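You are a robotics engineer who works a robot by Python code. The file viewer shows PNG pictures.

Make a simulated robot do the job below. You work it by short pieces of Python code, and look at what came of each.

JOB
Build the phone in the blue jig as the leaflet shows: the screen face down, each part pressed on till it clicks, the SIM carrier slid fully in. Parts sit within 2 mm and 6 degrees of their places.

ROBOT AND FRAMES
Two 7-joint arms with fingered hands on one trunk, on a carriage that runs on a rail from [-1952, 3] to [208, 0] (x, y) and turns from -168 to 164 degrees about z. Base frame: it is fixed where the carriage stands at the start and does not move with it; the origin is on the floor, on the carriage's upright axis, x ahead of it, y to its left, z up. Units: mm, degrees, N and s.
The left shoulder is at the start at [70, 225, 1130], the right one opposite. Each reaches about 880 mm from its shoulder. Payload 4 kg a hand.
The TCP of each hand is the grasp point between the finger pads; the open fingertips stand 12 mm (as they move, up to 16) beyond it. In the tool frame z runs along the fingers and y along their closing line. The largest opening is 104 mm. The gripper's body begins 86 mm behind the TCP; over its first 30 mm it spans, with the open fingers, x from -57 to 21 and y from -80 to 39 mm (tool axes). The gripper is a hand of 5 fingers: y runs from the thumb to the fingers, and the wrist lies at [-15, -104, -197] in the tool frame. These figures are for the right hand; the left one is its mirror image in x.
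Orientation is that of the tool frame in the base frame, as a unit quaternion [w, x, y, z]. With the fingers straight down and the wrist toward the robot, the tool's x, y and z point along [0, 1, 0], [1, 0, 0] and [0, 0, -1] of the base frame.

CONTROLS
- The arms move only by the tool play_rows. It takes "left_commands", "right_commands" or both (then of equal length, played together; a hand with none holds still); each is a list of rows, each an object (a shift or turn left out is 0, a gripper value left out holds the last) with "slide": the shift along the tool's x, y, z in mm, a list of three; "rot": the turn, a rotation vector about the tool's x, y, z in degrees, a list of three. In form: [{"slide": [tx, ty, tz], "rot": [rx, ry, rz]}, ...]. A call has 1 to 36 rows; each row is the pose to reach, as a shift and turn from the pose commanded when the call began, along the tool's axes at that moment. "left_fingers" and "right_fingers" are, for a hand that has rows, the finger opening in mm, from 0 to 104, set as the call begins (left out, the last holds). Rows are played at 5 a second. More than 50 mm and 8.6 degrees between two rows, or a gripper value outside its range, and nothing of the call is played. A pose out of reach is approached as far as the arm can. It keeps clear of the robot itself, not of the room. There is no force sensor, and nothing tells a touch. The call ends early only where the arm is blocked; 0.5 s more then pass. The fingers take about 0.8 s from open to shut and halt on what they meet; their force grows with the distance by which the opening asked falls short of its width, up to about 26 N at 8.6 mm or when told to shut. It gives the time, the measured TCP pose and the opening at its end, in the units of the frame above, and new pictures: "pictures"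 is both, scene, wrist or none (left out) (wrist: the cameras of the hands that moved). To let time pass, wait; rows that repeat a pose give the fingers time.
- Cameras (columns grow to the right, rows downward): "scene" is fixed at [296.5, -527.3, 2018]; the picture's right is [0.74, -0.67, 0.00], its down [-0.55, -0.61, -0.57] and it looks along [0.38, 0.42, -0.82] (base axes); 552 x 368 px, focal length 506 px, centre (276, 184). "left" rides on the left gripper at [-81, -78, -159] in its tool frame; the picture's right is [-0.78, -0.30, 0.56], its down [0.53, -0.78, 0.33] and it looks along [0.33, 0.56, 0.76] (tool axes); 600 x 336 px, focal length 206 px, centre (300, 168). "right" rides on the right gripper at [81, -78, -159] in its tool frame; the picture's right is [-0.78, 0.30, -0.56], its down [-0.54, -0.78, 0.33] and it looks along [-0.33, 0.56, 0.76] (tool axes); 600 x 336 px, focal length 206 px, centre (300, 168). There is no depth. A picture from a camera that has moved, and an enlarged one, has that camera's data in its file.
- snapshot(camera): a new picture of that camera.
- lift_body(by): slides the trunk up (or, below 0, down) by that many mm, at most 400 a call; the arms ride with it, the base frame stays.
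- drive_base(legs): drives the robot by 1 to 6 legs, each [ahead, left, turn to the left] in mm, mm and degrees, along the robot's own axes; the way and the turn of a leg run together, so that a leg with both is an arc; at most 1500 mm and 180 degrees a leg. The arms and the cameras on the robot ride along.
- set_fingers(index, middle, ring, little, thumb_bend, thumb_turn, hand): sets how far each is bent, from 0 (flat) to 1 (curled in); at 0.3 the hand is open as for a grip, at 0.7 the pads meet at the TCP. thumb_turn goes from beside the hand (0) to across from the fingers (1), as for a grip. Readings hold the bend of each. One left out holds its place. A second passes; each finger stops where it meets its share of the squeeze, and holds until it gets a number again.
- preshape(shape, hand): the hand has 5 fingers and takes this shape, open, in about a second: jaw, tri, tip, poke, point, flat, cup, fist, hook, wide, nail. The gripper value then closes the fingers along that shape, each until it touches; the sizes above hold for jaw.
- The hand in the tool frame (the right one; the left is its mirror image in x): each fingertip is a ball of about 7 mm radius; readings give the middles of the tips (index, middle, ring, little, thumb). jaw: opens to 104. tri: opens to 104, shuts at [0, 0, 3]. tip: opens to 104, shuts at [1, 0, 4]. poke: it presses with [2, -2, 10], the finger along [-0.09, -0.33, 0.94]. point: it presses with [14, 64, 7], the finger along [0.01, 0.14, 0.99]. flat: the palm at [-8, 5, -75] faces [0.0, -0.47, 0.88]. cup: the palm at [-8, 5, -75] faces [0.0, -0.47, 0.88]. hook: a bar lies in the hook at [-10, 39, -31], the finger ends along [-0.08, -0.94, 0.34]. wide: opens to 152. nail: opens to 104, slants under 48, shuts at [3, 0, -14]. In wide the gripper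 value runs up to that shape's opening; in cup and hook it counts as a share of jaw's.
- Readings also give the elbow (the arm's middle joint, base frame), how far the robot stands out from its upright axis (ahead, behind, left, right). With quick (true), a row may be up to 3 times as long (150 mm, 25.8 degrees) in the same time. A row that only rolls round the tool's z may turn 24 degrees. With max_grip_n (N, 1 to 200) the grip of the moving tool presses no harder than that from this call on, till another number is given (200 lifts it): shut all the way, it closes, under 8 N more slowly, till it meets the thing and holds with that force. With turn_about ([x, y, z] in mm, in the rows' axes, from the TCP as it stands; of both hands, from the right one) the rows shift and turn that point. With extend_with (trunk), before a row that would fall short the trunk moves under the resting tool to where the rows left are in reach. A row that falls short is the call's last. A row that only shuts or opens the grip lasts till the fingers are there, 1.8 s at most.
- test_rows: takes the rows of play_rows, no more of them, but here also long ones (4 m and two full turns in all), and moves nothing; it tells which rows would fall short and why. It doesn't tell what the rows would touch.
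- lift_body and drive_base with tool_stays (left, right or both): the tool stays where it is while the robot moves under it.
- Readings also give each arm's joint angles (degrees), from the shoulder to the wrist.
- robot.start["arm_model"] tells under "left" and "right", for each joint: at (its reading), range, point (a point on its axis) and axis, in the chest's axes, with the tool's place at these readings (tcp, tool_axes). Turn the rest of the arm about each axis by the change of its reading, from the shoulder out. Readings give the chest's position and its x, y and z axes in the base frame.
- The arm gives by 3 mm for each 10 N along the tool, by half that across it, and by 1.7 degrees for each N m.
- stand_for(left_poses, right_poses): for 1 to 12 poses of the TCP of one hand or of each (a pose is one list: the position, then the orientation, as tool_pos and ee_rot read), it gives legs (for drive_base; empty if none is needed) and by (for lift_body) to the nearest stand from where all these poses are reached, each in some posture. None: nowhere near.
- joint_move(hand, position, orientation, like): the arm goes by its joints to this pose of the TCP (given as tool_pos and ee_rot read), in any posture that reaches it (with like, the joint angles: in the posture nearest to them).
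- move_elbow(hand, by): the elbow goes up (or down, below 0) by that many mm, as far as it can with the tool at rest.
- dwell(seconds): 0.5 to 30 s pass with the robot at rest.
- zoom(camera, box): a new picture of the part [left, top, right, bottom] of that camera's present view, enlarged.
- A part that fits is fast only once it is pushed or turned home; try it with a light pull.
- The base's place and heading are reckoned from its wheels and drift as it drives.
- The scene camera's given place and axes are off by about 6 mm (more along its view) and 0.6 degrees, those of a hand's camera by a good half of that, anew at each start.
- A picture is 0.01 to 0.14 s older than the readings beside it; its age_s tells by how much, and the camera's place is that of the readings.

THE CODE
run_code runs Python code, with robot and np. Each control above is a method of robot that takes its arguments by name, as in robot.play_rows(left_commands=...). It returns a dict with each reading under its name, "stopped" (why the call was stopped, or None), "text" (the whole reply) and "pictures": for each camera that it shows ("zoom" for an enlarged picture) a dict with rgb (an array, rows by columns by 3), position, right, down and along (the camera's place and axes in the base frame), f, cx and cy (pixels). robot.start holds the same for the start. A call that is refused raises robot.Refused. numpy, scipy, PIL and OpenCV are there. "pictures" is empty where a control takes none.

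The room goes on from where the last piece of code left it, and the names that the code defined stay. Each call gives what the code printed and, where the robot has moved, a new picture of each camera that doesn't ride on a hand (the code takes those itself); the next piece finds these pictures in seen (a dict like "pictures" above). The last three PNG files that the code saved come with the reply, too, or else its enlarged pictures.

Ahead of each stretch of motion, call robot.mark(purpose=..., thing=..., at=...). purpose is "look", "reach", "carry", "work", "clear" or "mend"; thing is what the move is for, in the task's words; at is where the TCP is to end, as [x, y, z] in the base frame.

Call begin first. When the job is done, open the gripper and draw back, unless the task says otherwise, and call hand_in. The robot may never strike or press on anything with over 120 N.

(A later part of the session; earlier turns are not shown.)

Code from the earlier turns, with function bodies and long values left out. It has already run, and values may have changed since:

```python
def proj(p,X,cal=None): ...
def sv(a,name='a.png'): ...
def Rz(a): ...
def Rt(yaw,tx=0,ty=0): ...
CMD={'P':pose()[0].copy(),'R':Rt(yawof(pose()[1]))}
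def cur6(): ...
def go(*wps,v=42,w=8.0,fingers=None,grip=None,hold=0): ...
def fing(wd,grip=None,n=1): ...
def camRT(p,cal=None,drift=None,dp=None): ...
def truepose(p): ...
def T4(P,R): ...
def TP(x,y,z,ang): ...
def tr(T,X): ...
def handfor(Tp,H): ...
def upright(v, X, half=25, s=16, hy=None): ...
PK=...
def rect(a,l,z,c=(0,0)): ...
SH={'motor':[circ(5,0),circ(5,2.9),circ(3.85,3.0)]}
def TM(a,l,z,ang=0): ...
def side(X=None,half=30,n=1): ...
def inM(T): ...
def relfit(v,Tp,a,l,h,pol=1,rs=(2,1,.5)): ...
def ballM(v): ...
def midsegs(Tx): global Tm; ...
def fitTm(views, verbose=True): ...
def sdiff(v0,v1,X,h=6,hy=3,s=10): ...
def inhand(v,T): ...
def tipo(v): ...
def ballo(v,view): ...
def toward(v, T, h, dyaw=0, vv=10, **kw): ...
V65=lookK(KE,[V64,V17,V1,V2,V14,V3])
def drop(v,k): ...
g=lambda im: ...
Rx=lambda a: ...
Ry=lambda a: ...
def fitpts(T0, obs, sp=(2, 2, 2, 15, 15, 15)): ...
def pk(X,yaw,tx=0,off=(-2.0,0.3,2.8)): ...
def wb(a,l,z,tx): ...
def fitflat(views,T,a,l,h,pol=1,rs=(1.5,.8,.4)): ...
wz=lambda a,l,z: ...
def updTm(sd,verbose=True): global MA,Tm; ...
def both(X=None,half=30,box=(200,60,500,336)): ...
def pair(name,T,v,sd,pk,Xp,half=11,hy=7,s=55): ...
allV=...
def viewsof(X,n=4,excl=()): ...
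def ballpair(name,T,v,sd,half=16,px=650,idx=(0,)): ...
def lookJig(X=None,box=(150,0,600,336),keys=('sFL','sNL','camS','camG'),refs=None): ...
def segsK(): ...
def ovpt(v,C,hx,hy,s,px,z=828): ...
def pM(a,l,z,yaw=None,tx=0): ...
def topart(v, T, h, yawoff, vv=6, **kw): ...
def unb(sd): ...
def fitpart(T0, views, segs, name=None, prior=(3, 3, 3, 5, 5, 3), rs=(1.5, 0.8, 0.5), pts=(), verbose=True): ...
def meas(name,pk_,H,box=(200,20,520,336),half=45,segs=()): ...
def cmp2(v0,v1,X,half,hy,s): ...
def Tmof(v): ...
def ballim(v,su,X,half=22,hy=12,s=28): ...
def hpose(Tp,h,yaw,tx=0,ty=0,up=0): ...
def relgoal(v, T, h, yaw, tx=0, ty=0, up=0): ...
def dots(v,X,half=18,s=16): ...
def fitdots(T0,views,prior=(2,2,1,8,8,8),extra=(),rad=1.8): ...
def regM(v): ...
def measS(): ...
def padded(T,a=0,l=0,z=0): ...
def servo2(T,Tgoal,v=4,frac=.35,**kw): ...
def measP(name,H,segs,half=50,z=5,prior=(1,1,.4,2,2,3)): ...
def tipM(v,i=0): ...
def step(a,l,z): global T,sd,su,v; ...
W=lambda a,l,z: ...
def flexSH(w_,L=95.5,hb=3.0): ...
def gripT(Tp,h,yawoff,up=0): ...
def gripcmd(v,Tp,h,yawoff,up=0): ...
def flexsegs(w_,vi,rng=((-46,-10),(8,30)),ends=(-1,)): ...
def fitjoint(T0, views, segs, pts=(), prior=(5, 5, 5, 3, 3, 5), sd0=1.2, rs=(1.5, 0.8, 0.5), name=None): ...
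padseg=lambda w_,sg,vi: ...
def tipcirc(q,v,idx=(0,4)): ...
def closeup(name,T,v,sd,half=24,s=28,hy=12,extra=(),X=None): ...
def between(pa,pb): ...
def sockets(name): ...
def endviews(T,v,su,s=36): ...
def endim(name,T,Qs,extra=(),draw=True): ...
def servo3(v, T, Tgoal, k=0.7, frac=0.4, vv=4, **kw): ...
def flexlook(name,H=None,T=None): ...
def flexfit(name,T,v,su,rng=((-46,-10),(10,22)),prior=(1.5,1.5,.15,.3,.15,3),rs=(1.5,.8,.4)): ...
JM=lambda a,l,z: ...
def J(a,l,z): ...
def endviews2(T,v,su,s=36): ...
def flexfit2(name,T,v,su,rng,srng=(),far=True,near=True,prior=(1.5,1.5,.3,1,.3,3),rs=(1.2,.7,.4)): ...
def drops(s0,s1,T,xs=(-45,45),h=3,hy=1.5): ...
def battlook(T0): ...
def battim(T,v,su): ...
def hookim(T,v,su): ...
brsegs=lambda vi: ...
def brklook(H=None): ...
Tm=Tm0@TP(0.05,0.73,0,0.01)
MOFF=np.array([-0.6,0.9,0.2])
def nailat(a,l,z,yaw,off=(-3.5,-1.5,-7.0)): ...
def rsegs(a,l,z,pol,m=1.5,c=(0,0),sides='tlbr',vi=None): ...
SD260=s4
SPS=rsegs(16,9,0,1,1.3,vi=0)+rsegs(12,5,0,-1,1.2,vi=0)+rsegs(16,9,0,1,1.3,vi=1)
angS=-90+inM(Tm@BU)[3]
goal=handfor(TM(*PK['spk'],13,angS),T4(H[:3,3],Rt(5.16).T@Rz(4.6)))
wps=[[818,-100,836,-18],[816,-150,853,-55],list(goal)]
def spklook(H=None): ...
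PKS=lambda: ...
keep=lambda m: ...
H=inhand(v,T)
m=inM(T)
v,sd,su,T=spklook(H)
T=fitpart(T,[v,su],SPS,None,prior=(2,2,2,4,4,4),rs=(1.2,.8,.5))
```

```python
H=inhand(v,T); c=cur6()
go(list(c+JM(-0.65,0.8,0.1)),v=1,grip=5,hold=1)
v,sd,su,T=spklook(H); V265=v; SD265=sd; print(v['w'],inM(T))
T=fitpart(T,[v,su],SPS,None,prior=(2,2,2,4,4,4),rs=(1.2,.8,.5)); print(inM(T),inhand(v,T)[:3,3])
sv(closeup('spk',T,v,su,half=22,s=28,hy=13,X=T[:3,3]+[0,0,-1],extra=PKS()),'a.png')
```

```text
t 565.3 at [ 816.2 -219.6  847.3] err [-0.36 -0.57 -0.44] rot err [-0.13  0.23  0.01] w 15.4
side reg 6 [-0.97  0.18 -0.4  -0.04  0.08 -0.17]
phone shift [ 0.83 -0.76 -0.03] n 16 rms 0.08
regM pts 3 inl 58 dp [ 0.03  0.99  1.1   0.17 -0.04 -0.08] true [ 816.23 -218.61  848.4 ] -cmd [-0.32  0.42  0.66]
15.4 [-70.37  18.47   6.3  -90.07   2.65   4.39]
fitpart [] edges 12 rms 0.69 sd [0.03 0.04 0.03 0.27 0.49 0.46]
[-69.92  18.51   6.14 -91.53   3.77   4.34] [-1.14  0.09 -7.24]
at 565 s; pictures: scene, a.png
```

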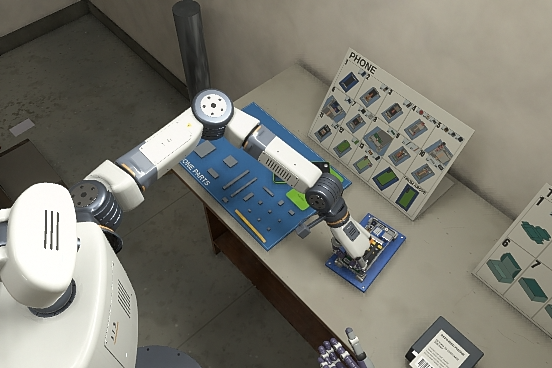

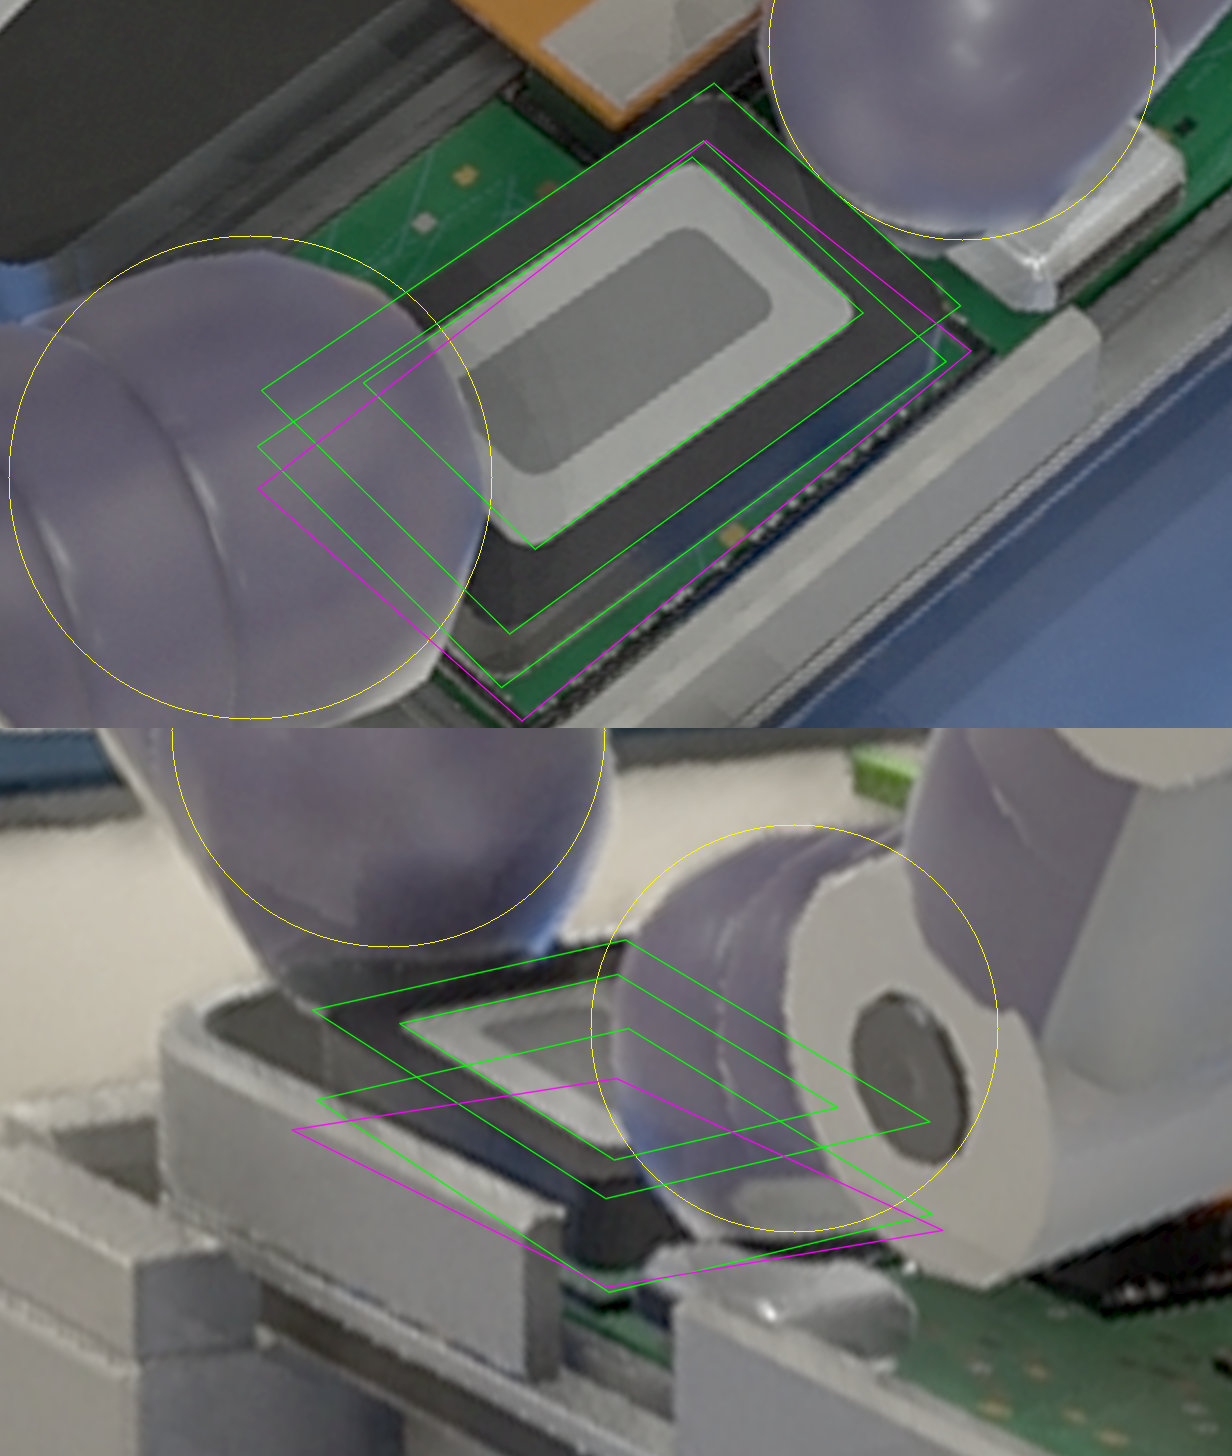

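```python
c=cur6(); w1=c+JM(-0.3,0,0.15); w1[3]+=2.0
go(list(w1),v=1,grip=4)
robot.mark(purpose='clear',thing='speaker',at=list(CMD['P']))
fing(20,4,n=3)
v,sd,su,_=spklook(); V266=v; SD266=sd; print(v['w'])
T=fitpart(TM(*PK['spk'],5.7,angS),[v,su],SPS,None,prior=(2,2,1,4,4,4),rs=(1.5,.8,.5)); print(inM(T))
sv(closeup('spk',T,v,su,half=22,s=28,hy=13,X=T[:3,3]+[0,0,-1],extra=PKS()),'a.png')
```

```text
t 566.0 at [ 816.3 -219.4  847.2] err [ 0.04 -0.33 -0.69] rot err [-0.01  0.12  0.19] w 15.4
w 20.2 [[-3.4, 17.4, -12.5], [8.6, -4.5, -48.3], [24.9, -5.2, -57.3], [36.9, -8.3, -62.9], [-2.6, -18.5, -14.7]] [-0.06 -0.43 -0.69]
side reg 6 [-0.91  0.15 -0.37 -0.04  0.08 -0.16]
phone shift [ 0.84 -0.69 -0.05] n 15 rms 0.08
regM pts 3 inl 55 dp [ 0.07  0.97  1.13  0.09  0.05 -0.25] true [ 816.27 -218.53  848.33] -cmd [0.   0.54 0.44]
20.2
fitpart [] edges 12 rms 0.48 sd [0.03 0.03 0.03 0.23 0.42 0.44]
[-70.5   18.44   5.88 -87.3    0.04   0.94]
at 568 s; pictures: scene, a.png
```

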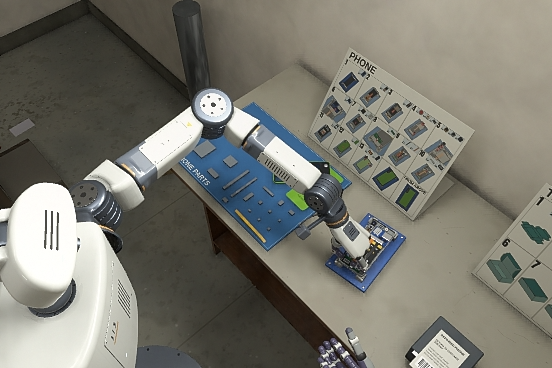

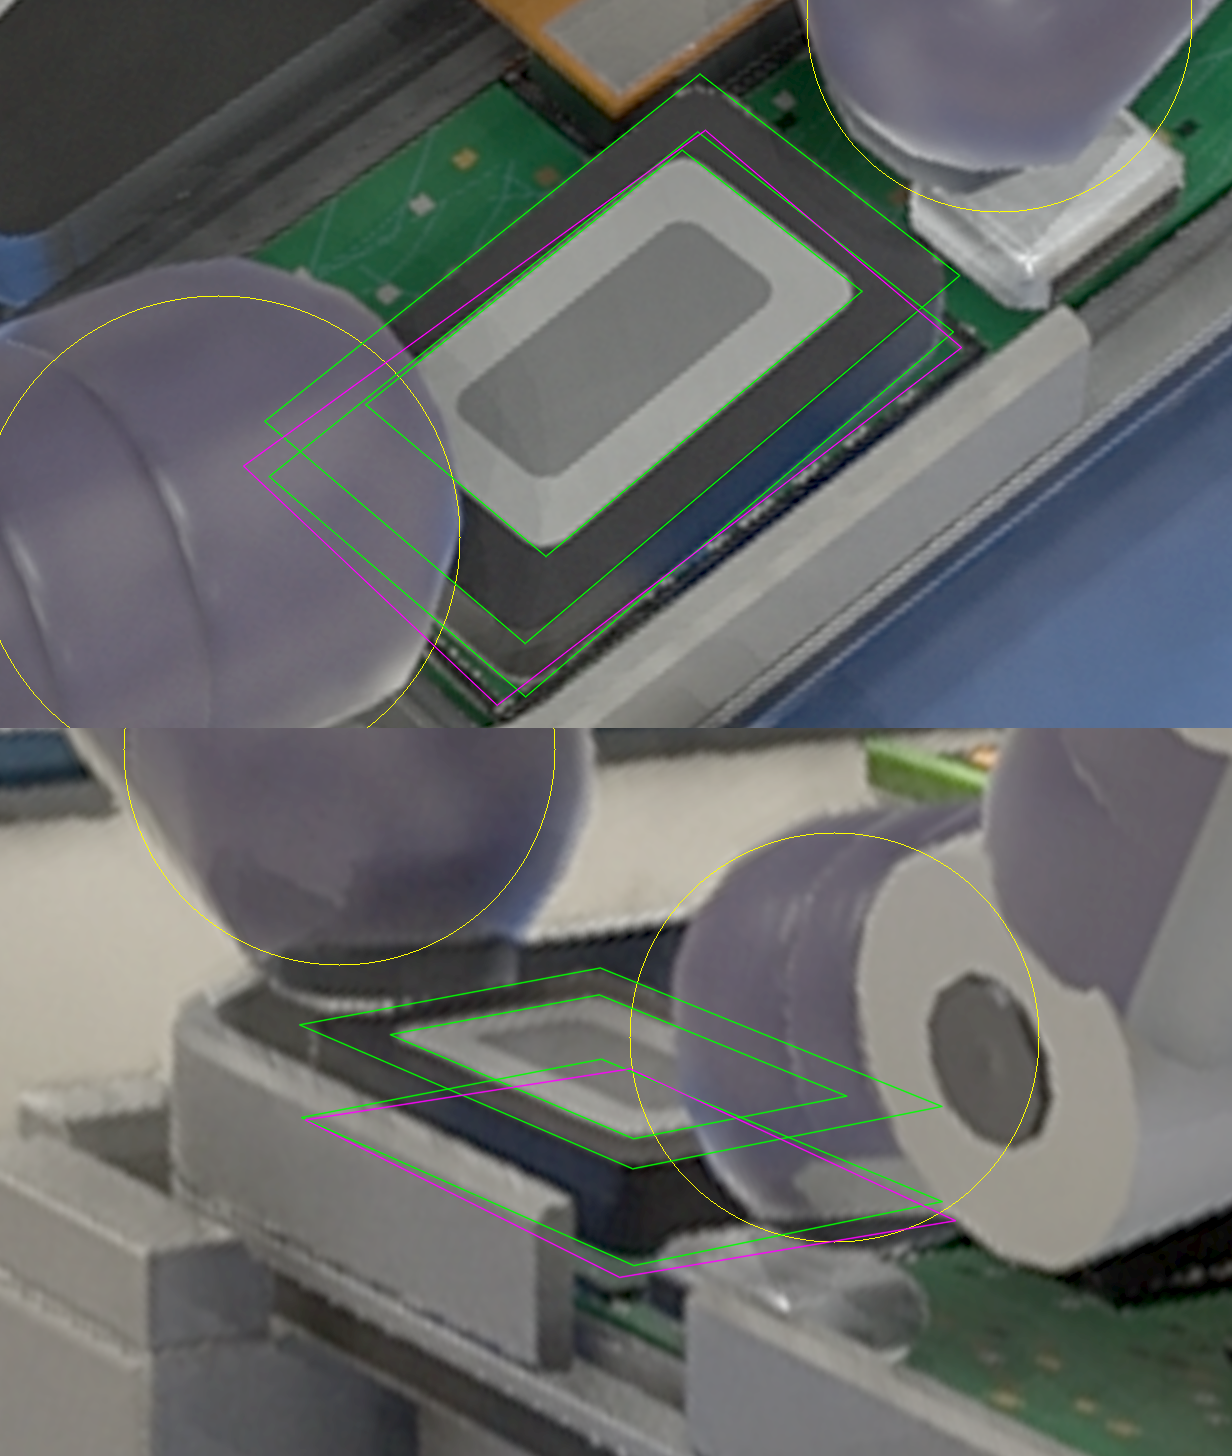

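```python
T266=T
c=cur6(); w0=c+JM(0,0,2.5)
g_=nailat(-70.4,18.0,5.88+1.6,-79,off=(-3.4,-0.3,-7.0))
robot.mark(purpose='work',thing='speaker',at=list(g_[:3]))
print(c,g_)
go(list(w0),v=2.5); w1=g_.copy(); w1[2]=w0[2]
go(list(w1),list(g_),v=1.2,w=2.5,fingers=5,grip=26,hold=2)
v,sd,su,_=spklook(); V267=v; SD267=sd; print(v['w'],v['tips'][[0,4]],[tipM(v,i) for i in(0,4)])
sv(closeup('spk',T266,v,su,half=22,s=28,hy=13,X=T[:3,3]+[0,0,1],extra=PKS()),'a.png')
```

```text
[ 816.26 -219.07  847.89  -81.25    0.      0.01] [ 818.74 -219.85  849.79  -79.      0.      0.  ]
t 568.5 at [ 816. -218.  851.] err [-0.27  1.07  0.61] rot err [-0.01  0.12  0.08] w 20.4
t 569.7 at [ 818.2 -218.7  850.7] err [-0.54  1.15  0.91] rot err [-0.01  0.11 -0.22] w 6.0
side reg 6 [-1.03  0.3  -0.56 -0.03  0.08 -0.19]
phone shift [ 0.82 -0.71 -0.08] n 17 rms 0.06
regM pts 4 inl 58 dp [-0.33  0.19 -0.4   0.07  0.05 -0.04] true [ 817.87 -218.51  850.3 ] -cmd [-0.87  1.34  0.51]
6.0 [[ -4.    7.6 -14.4]
 [ -2.8  -9.4 -15.4]] [array([-70.84,  10.53,  15.19]), array([-70.34,  27.56,  16.22])]
at 570 s; pictures: scene, a.png
```

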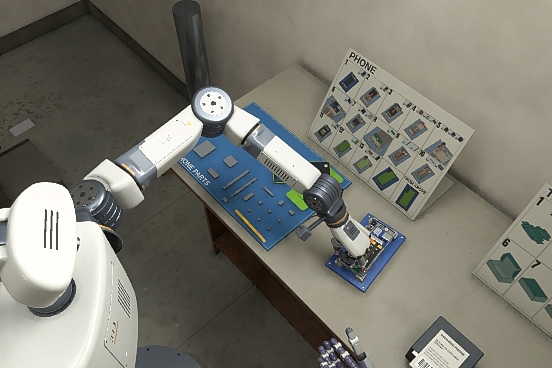

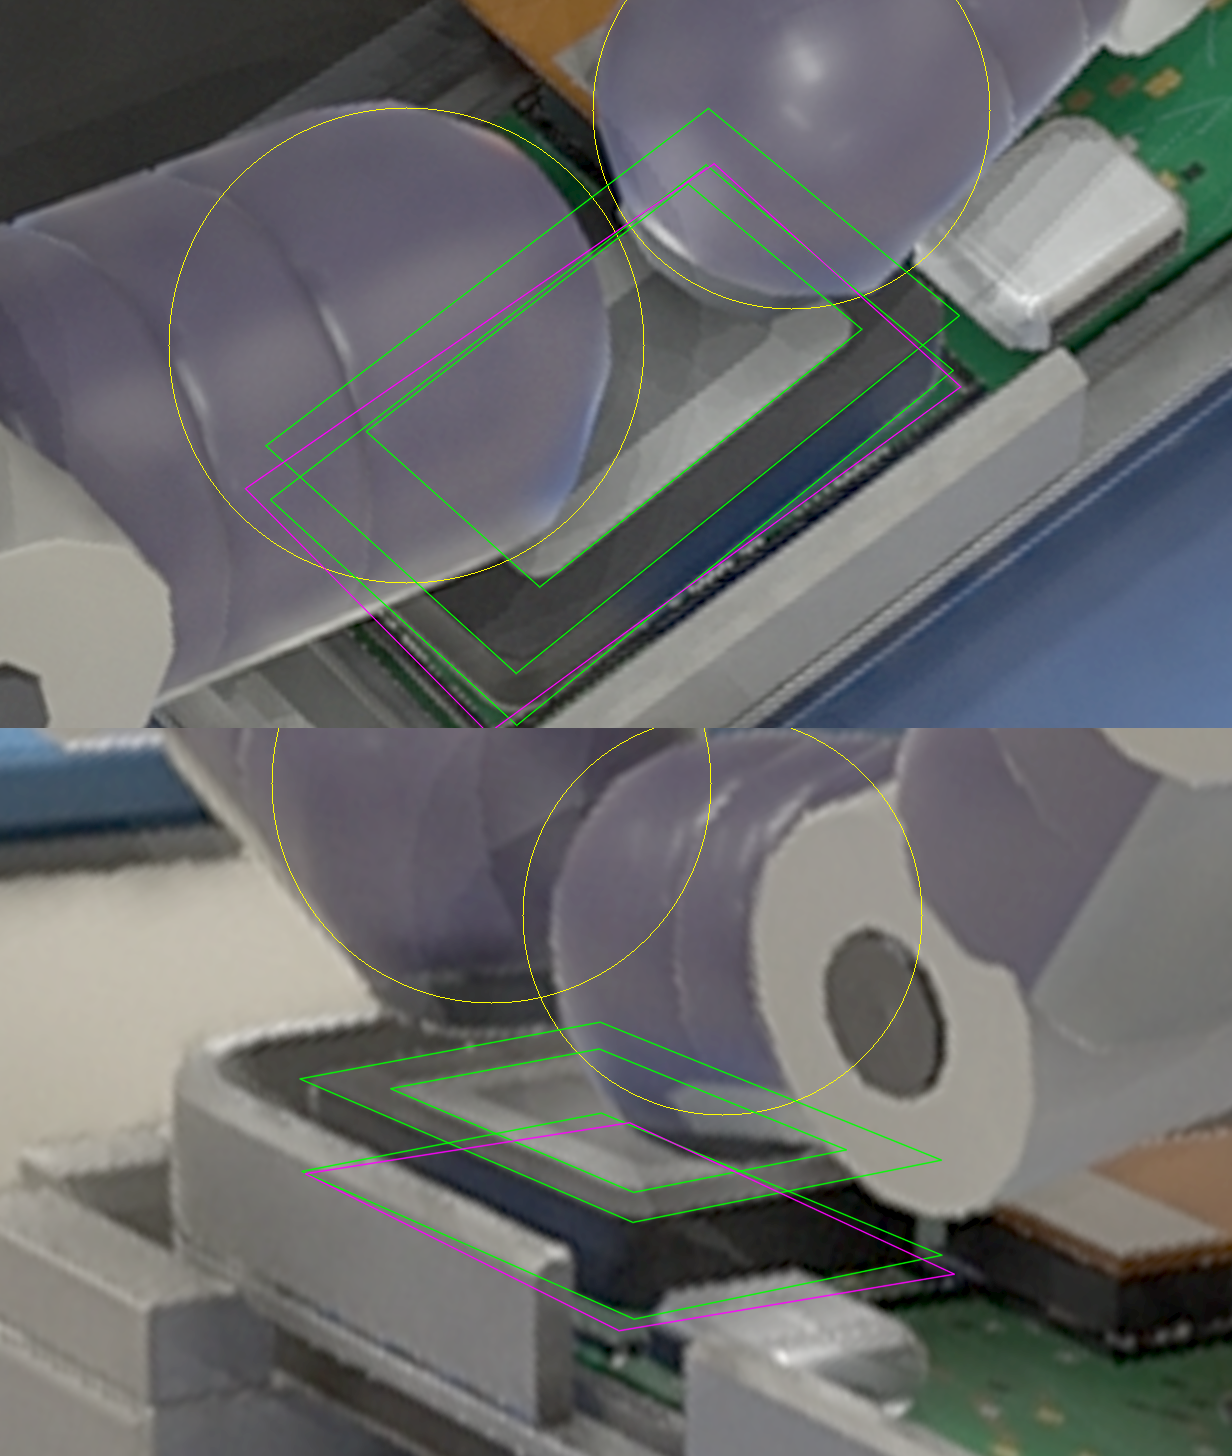

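```python
c=cur6(); w1=c+JM(0.2,-0.3,-2.2)
go(list(w1),v=1.2,hold=1)
v,sd,su,_=spklook(); V268=v; SD268=sd; print(v['w'],[tipM(v,i) for i in(0,4)])
SPS2=[((-7,-4.5,0),(7,-4.5,0),1,0),((8,-3.5,0),(8,-2,0),1,0),((-9,-6.5,0),(9,-6.5,0),0,0),((-6,-4.5,0),(7,-4.5,0),1,1),((-8,-3.5,0),(-8,1,0),1,1),((8,-3.7,0),(8,-1,0),1,1),((11,-4.5,0),(11,-2.5,0),0,0),((-11,-4.8,0),(-11,-3,0),0,0)]
SPS2=[((B,A,p,i) if (p==1 and np.cross(np.array(B)-A,-np.array(A))[2]<0) else (A,B,p,i)) for A,B,p,i in SPS2]
print(inM(fitpart(T266,[V267,unb(SD267)],SPS2,None,prior=(1,1,1,2,2,4),rs=(1,.6,.4))))
T=fitpart(T266,[v,su],SPS2,None,prior=(1,1,1,2,2,4),rs=(1,.6,.4)); print(inM(T))
print([sdiff(SD267,sd,tr(T266,np.array(p,float)),2.5,1.2) for p in((-7,-5,0),(8,-5,0))])
sv(closeup('spk',T,v,su,half=22,s=28,hy=13,X=T[:3,3]+[0,0,1],extra=PKS()),'a.png')
```

```text
t 570.6 at [ 818.2 -219.3  847.7] err [-0.78  0.82  0.11] rot err [-0.11 -0.01 -0.22] w 5.8
side reg 6 [-1.03  0.04 -0.27 -0.04  0.08 -0.16]
phone shift [ 0.79 -0.68 -0.05] n 17 rms 0.07
regM pts 4 inl 58 dp [ 0.01  0.42  0.63  0.08  0.1  -0.05] true [ 818.21 -218.88  848.33] -cmd [-0.76  1.25  0.74]
5.8 [array([-69.91,   7.28,  13.02]), array([-70.16,  27.99,  13.73])]
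fitpart [] edges 5 rms 0.26 sd [0.06 0.08 0.11 0.43 1.38 0.59]
[-70.39  18.57   5.83 -86.63   0.54   1.45]
fitpart [] edges 5 rms 0.45 sd [0.07 0.1  0.13 0.72 1.79 0.76]
[-70.6   18.55   5.47 -88.55   0.8    0.4 ]
[None, array([-0.08,  0.39,  0.89])]
at 571 s; pictures: scene, a.png
```

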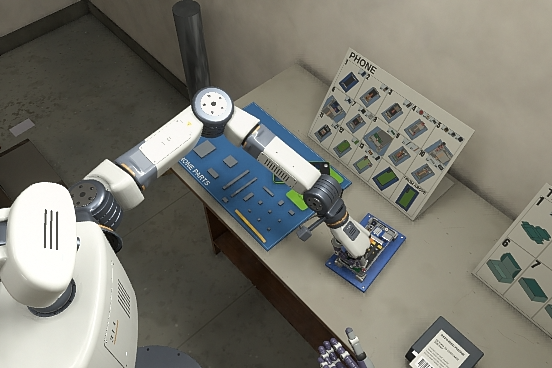

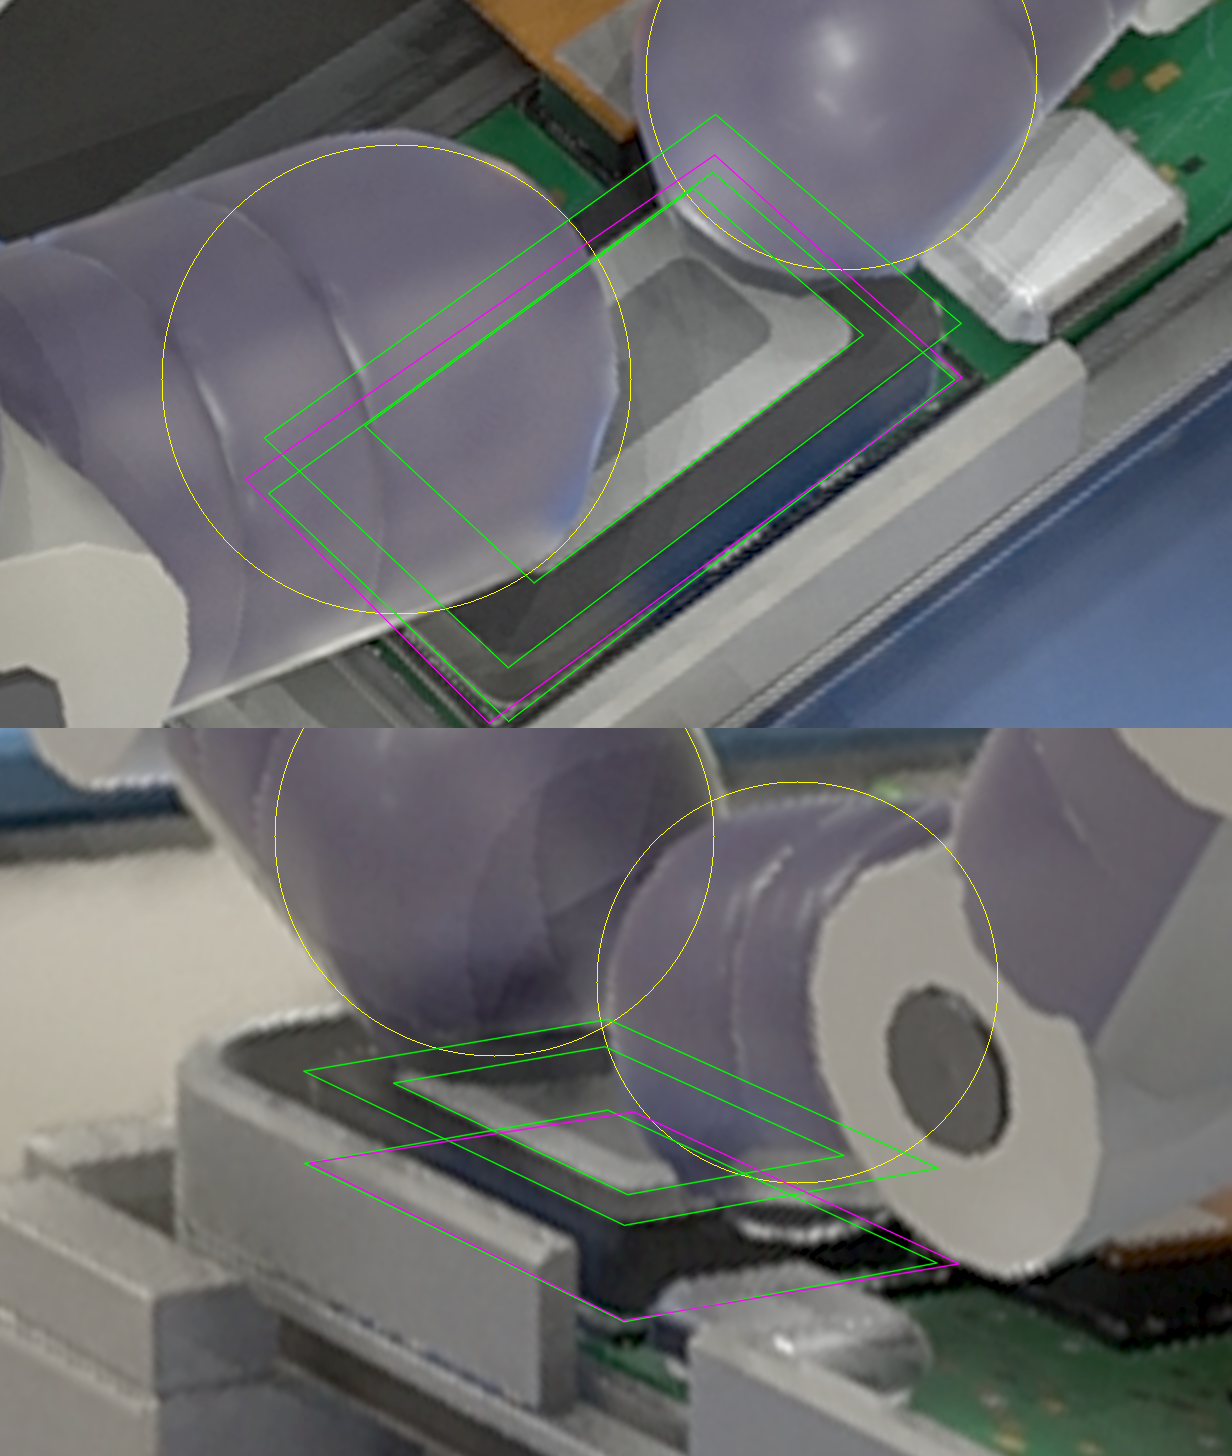

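```python
c=cur6(); w1=c+JM(0.6,0,-1.0); w1[3]-=2.0
go(list(w1),v=0.6,w=1,hold=1)
v,sd,su,_=spklook(); V269=v; SD269=sd; print(v['w'],[tipM(v,i) for i in(0,4)])
T=fitpart(T,[v,su],SPS2,None,prior=(1,1,1,2,2,4),rs=(1,.6,.4)); print(inM(T))
print([sdiff(SD267,sd,tr(T266,np.array(p,float)),2.5,1.2) for p in((-7,-5,0),(2,-5,0),(8,-5,0))])
sv(closeup('spk',T,v,su,half=22,s=28,hy=13,X=T[:3,3]+[0,0,1],extra=PKS()),'a.png')
```

```text
t 571.9 at [ 819.1 -219.5  846.3] err [-0.47  0.54 -0.29] rot err [-0.11 -0.01  0.06] w 5.6
side reg 6 [-0.97  0.13 -0.3  -0.05  0.08 -0.16]
phone shift [ 0.62 -0.42 -0.21] n 16 rms 0.07
regM pts 4 inl 55 dp [-0.06  0.81  0.96  0.04  0.14 -0.05] true [ 819.04 -218.69  847.26] -cmd [-0.53  1.35  0.67]
5.6 [array([-69.22,   6.99,  11.96]), array([-68.9 ,  27.7 ,  12.66])]
fitpart [] edges 6 rms 0.47 sd [0.07 0.07 0.14 0.59 1.74 0.61]
[-70.17  18.22   4.52 -88.81  -0.16   0.32]
[None, array([1.67, 1.71, 0.82]), array([0.13, 1.19, 0.95])]
at 572 s; pictures: scene, a.png
```

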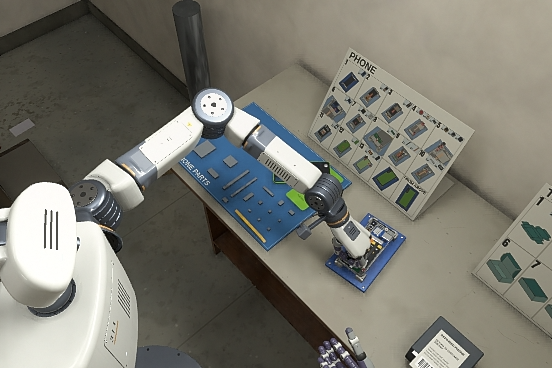

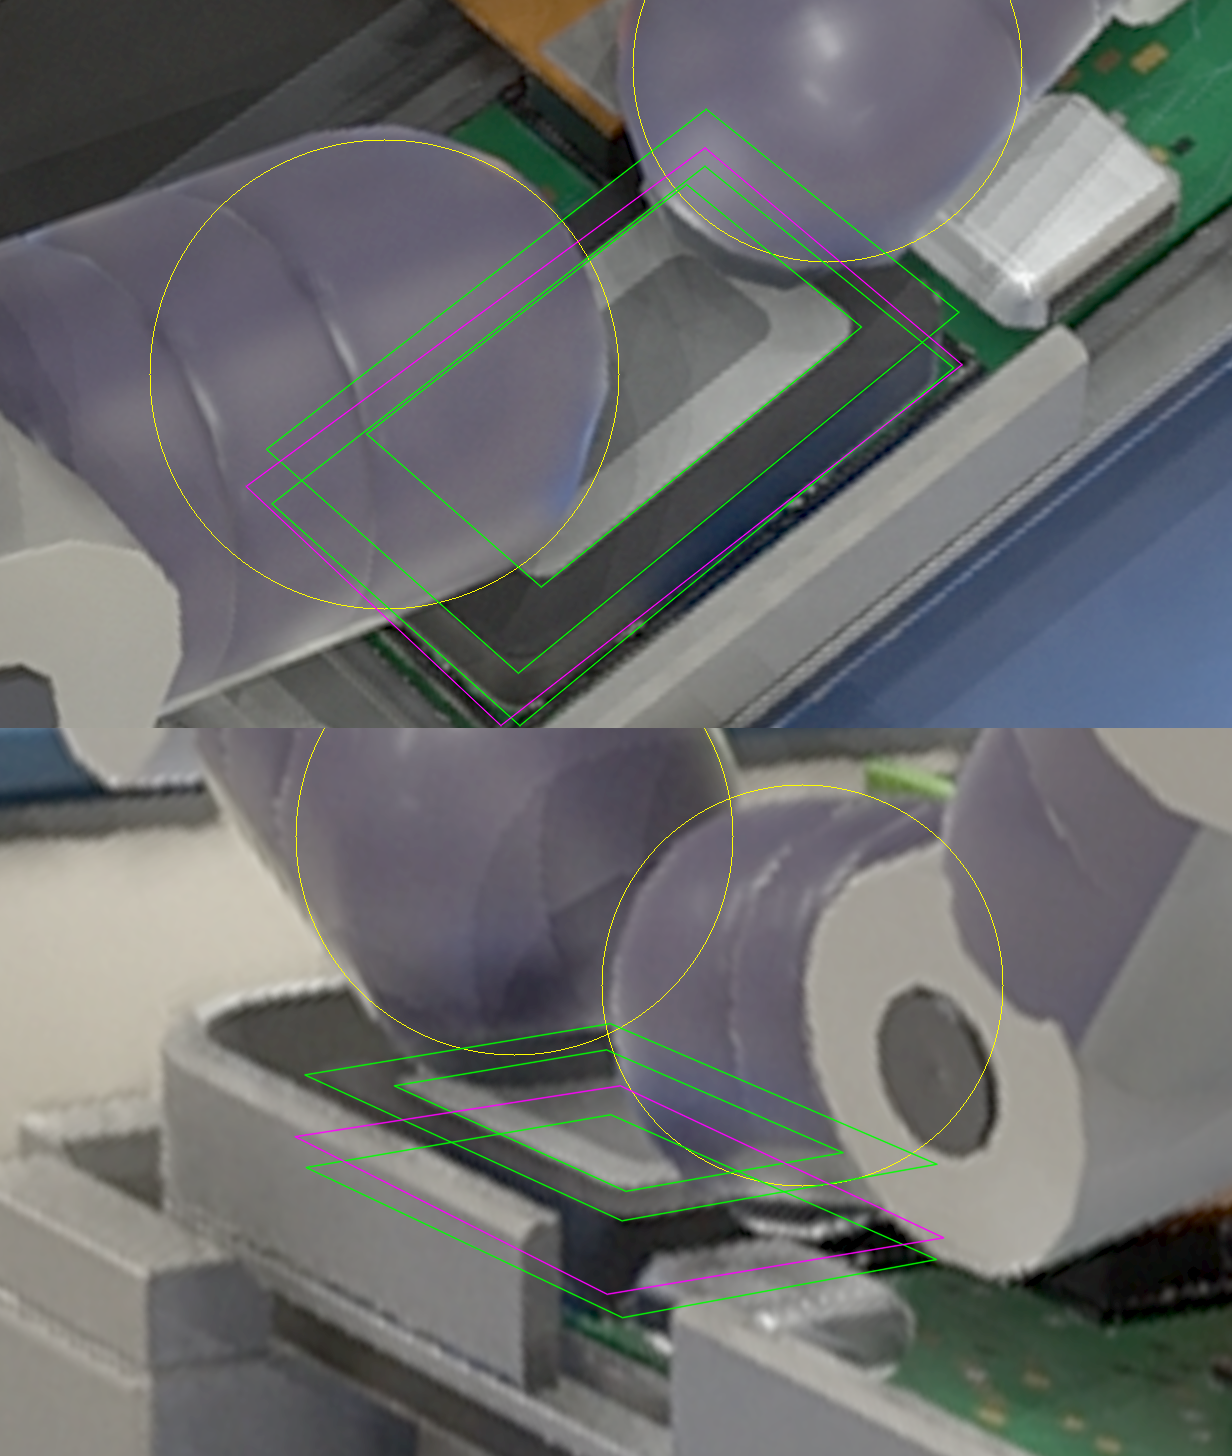

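```python
c=cur6(); w1=c+JM(-0.2,0.2,-6.5)
go(list(w1),v=1.8,hold=1)
v,sd,su,_=spklook(); V270=v; SD270=sd; print(v['w'],[tipM(v,i) for i in(0,4)])
T=fitpart(T,[v,su],SPS2,None,prior=(1,1,1,2,2,4),rs=(1,.6,.4)); print(inM(T))
print([sdiff(SD269,sd,tr(T,np.array(p,float)),2.5,1.2) for p in((-5,-5,0),(2,-5,0),(8,-5,0))])
a=closeup('spk',T,v,su,half=22,s=17,hy=13,X=T[:3,3]+[0,0,1],extra=PKS())
w2=c+JM(0,0,2); w3=c+JM(14,6,22); w3[3]+=8
robot.mark(purpose='clear',thing='speaker',at=list(w3[:3]))
go(list(w2),list(w3),v=7)
v,sd,su,_=spklook(); V271=v; SD271=sd
SPS3=SPS+rsegs(22,13,0,0,2,vi=0,sides='r')
T=fitpart(T,[v,su],SPS,None,prior=(1,1,1,2,2,4),rs=(1,.6,.4)); print(inM(T))
print([sdiff(SD267,sd,tr(T,np.array(p,float)),2.5,1.2) for p in((-5,-5,0),(2,-5,0),(8,-5,0))])
sv(np.hstack([a,closeup('spk',T,v,su,half=22,s=17,hy=13,X=T[:3,3]+[0,0,1],extra=PKS())]),'a.png')
```

```text
t 573.5 at [ 819.  -220.7  846.5] err [-0.33 -0.83  6.41] rot err [-0.46 -0.04  0.18] w 6.0
side reg 7 [-1.88  0.56  0.02 -0.05  0.02 -0.19]
phone shift [ 0.18 -0.43 -0.19] n 16 rms 0.09
regM pts 4 inl 53 dp [-0.25  1.01  0.01  0.06  0.08 -0.13] true [ 818.75 -219.69  846.51] -cmd [-0.58  0.18  6.43]
6.0 [array([-69.43,   8.26,  11.56]), array([-68.28,  26.28,  12.35])]
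fitpart [] edges 6 rms 0.43 sd [0.07 0.06 0.12 0.51 1.62 0.6 ]
[-70.15  18.13   4.28 -89.38  -0.43  -0.81]
[array([0.9 , 0.8 , 0.99]), array([0.09, 0.41, 0.99]), array([-0.39,  0.19,  0.98])]
t 575.0 at [ 830.4 -210.9  868.7] err [-2.2   1.16  0.15] rot err [-0.24  0.08 -0.2 ] w 7.4
side reg 7 [-1.12 -0.06 -0.14 -0.05  0.08 -0.17]
phone shift [ 0.39 -0.4  -0.21] n 19 rms 0.03
regM pts 9 inl 80 dp [-0.04  0.45 -0.51 -0.06  0.04 -0.18] true [ 830.36 -210.45  868.19] -cmd [-2.25  1.61 -0.37]
fitpart [] edges 12 rms 0.31 sd [0.03 0.03 0.03 0.22 0.36 0.42]
[-70.3   18.28   4.67 -88.27   0.42   0.94]
[array([-1.09, -0.21,  0.78]), None, array([-0.96,  0.01,  0.75])]
at 575 s; pictures: scene, a.png
```

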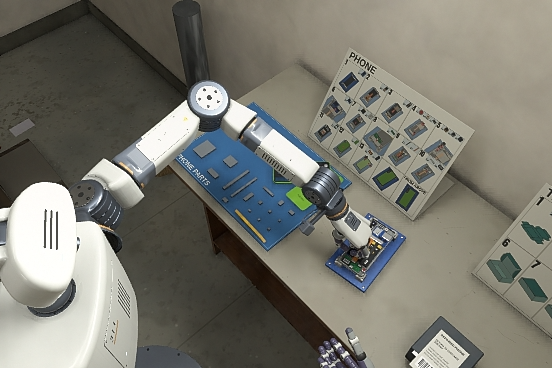

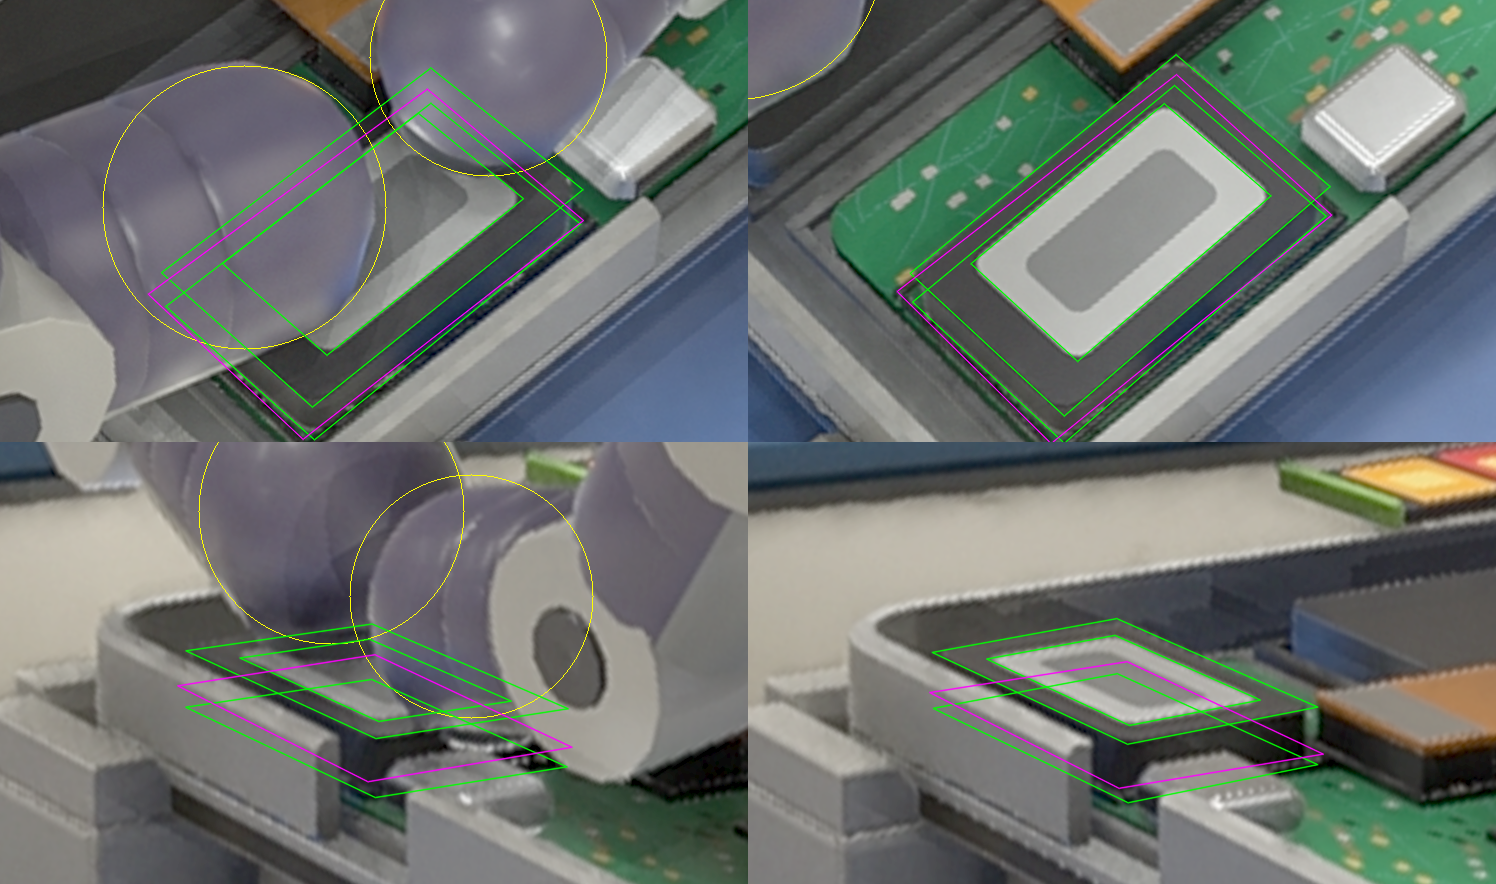

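```python
BK=np.linalg.inv(Tm)@T
for k,v_ in list(globals().items()):
    if isinstance(v_,dict) and 'rgb' in v_ and 'cam' in v_ and k[0]=='V' and k not in allV: allV[k]=v_
Xr=np.array([935,72,840.])
def covers(v,Xs):
    R,Tc=camRT(v); c=(np.array(Xs)-Tc)@R; uv=proj(v,np.array(Xs,float)); h,w=v['rgb'].shape[:2]
    return (c[:,2]>0).all() and (uv[:,0]>0).all() and (uv[:,0]<w).all() and (uv[:,1]>0).all() and (uv[:,1]<h).all()
cor=tr(TP(*Xr,138),rect(160,74,0))
L_=[(k,camRT(v)[1].round(),v['cam'],round(v['f'])) for k,v in allV.items() if covers(v,cor)]
for l in L_: print(l)
s5=side(np.array([930,40,835.]),130); SD272=s5
sv(g(upright(s5,[930,45,838],110,6.5,35)['rgb']),'a.png')
```

```text
('ML0', array([ 504.,  158., 1272.]), 'left', 1237)
('V2', array([ 761.,  135., 1165.]), 'left', 1237)
('V3', array([ 831.,  355., 1081.]), 'left', 1237)
('V4', array([ 850.,  350., 1030.]), 'left', 1237)
('V6', array([ 852.,  354., 1042.]), 'left', 1237)
('V14', array([ 845.,  402., 1015.]), 'left', 1237)
('V15', array([846., 397., 996.]), 'left', 1237)
('V16', array([ 846.,  399., 1018.]), 'left', 1237)
('V21', array([ 850.,  294., 1016.]), 'left', 1237)
('V22', array([ 850.,  293., 1016.]), 'left', 1237)
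('V38', array([ 762.,  412., 1024.]), 'left', 1237)
('V64', array([766., -10., 995.]), 'left', 1237)
('V65', array([766., -11., 984.]), 'left', 1237)
('V66', array([766., -11., 983.]), 'left', 1237)
('V67', array([765., -12., 995.]), 'left', 1237)
('M0', array([ 292., -532., 2023.]), 'scene', 3033)
('M1', array([ 292., -532., 2023.]), 'scene', 3033)
('R1', array([ 683., -545.,  956.]), 'right', 1237)
('Rv', array([ 682., -545.,  956.]), 'right', 1237)
('M2', array([ 292., -532., 2023.]), 'scene', 3033)
('Rw', array([ 682., -546.,  956.]), 'right', 1237)
('Mn', array([ 292., -532., 2023.]), 'scene', 3033)
('V189', array([ 647.,   19., 1009.]), 'left', 1237)
('V193', array([ 643.,   17., 1007.]), 'left', 1237)
('V258', array([ 755., -153.,  978.]), 'left', 1237)
('V259', array([ 753., -152.,  969.]), 'left', 1237)
('V260', array([ 753., -152.,  969.]), 'left', 1237)
side reg 7 [-1.12 -0.07 -0.17 -0.05  0.07 -0.17]
at 575 s; pictures: a.png
```

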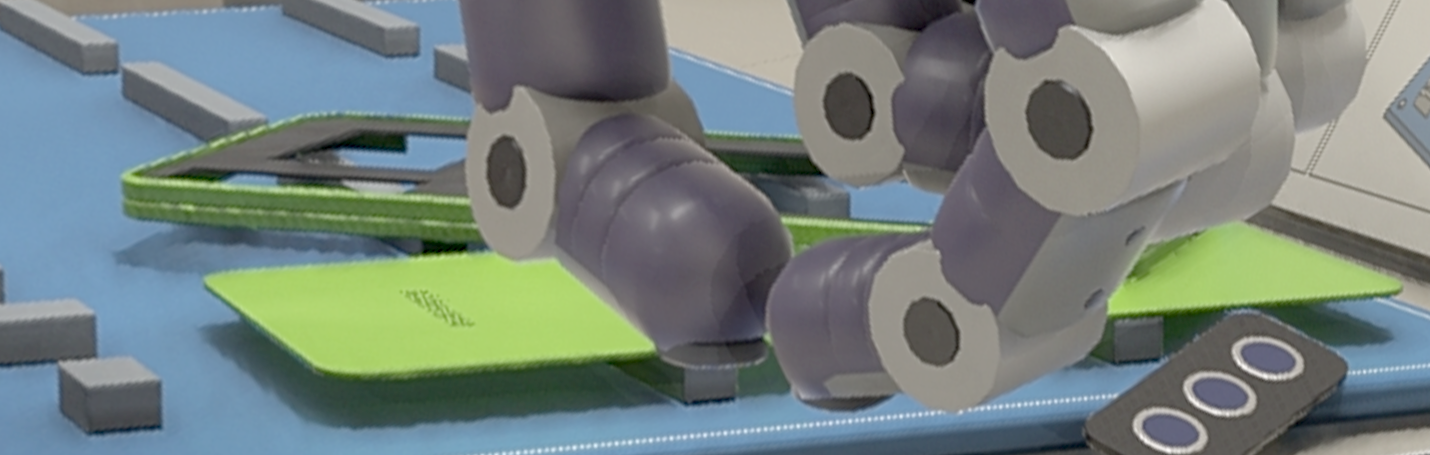

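```python
Xc=[930,45,838]
ims=[g(upright(allV[k],Xc,115,6.4,hy)['rgb']) for k,hy in(('V2',100),)]
sv(np.vstack(ims),'a.png')
ims=[g(upright(allV[k],Xc,115,6.4,hy)['rgb']) for k,hy in(('V16',60),('V193',50))]
sv(np.vstack(ims),'b.png')
ims=[g(upright(w_,Xc,115,6.4,hy)['rgb']) for w_,hy in((SD260,30),(V65,70))]
sv(np.vstack(ims),'c.png')
```

```text
at 575 s; pictures: a.png, b.png, c.png
```

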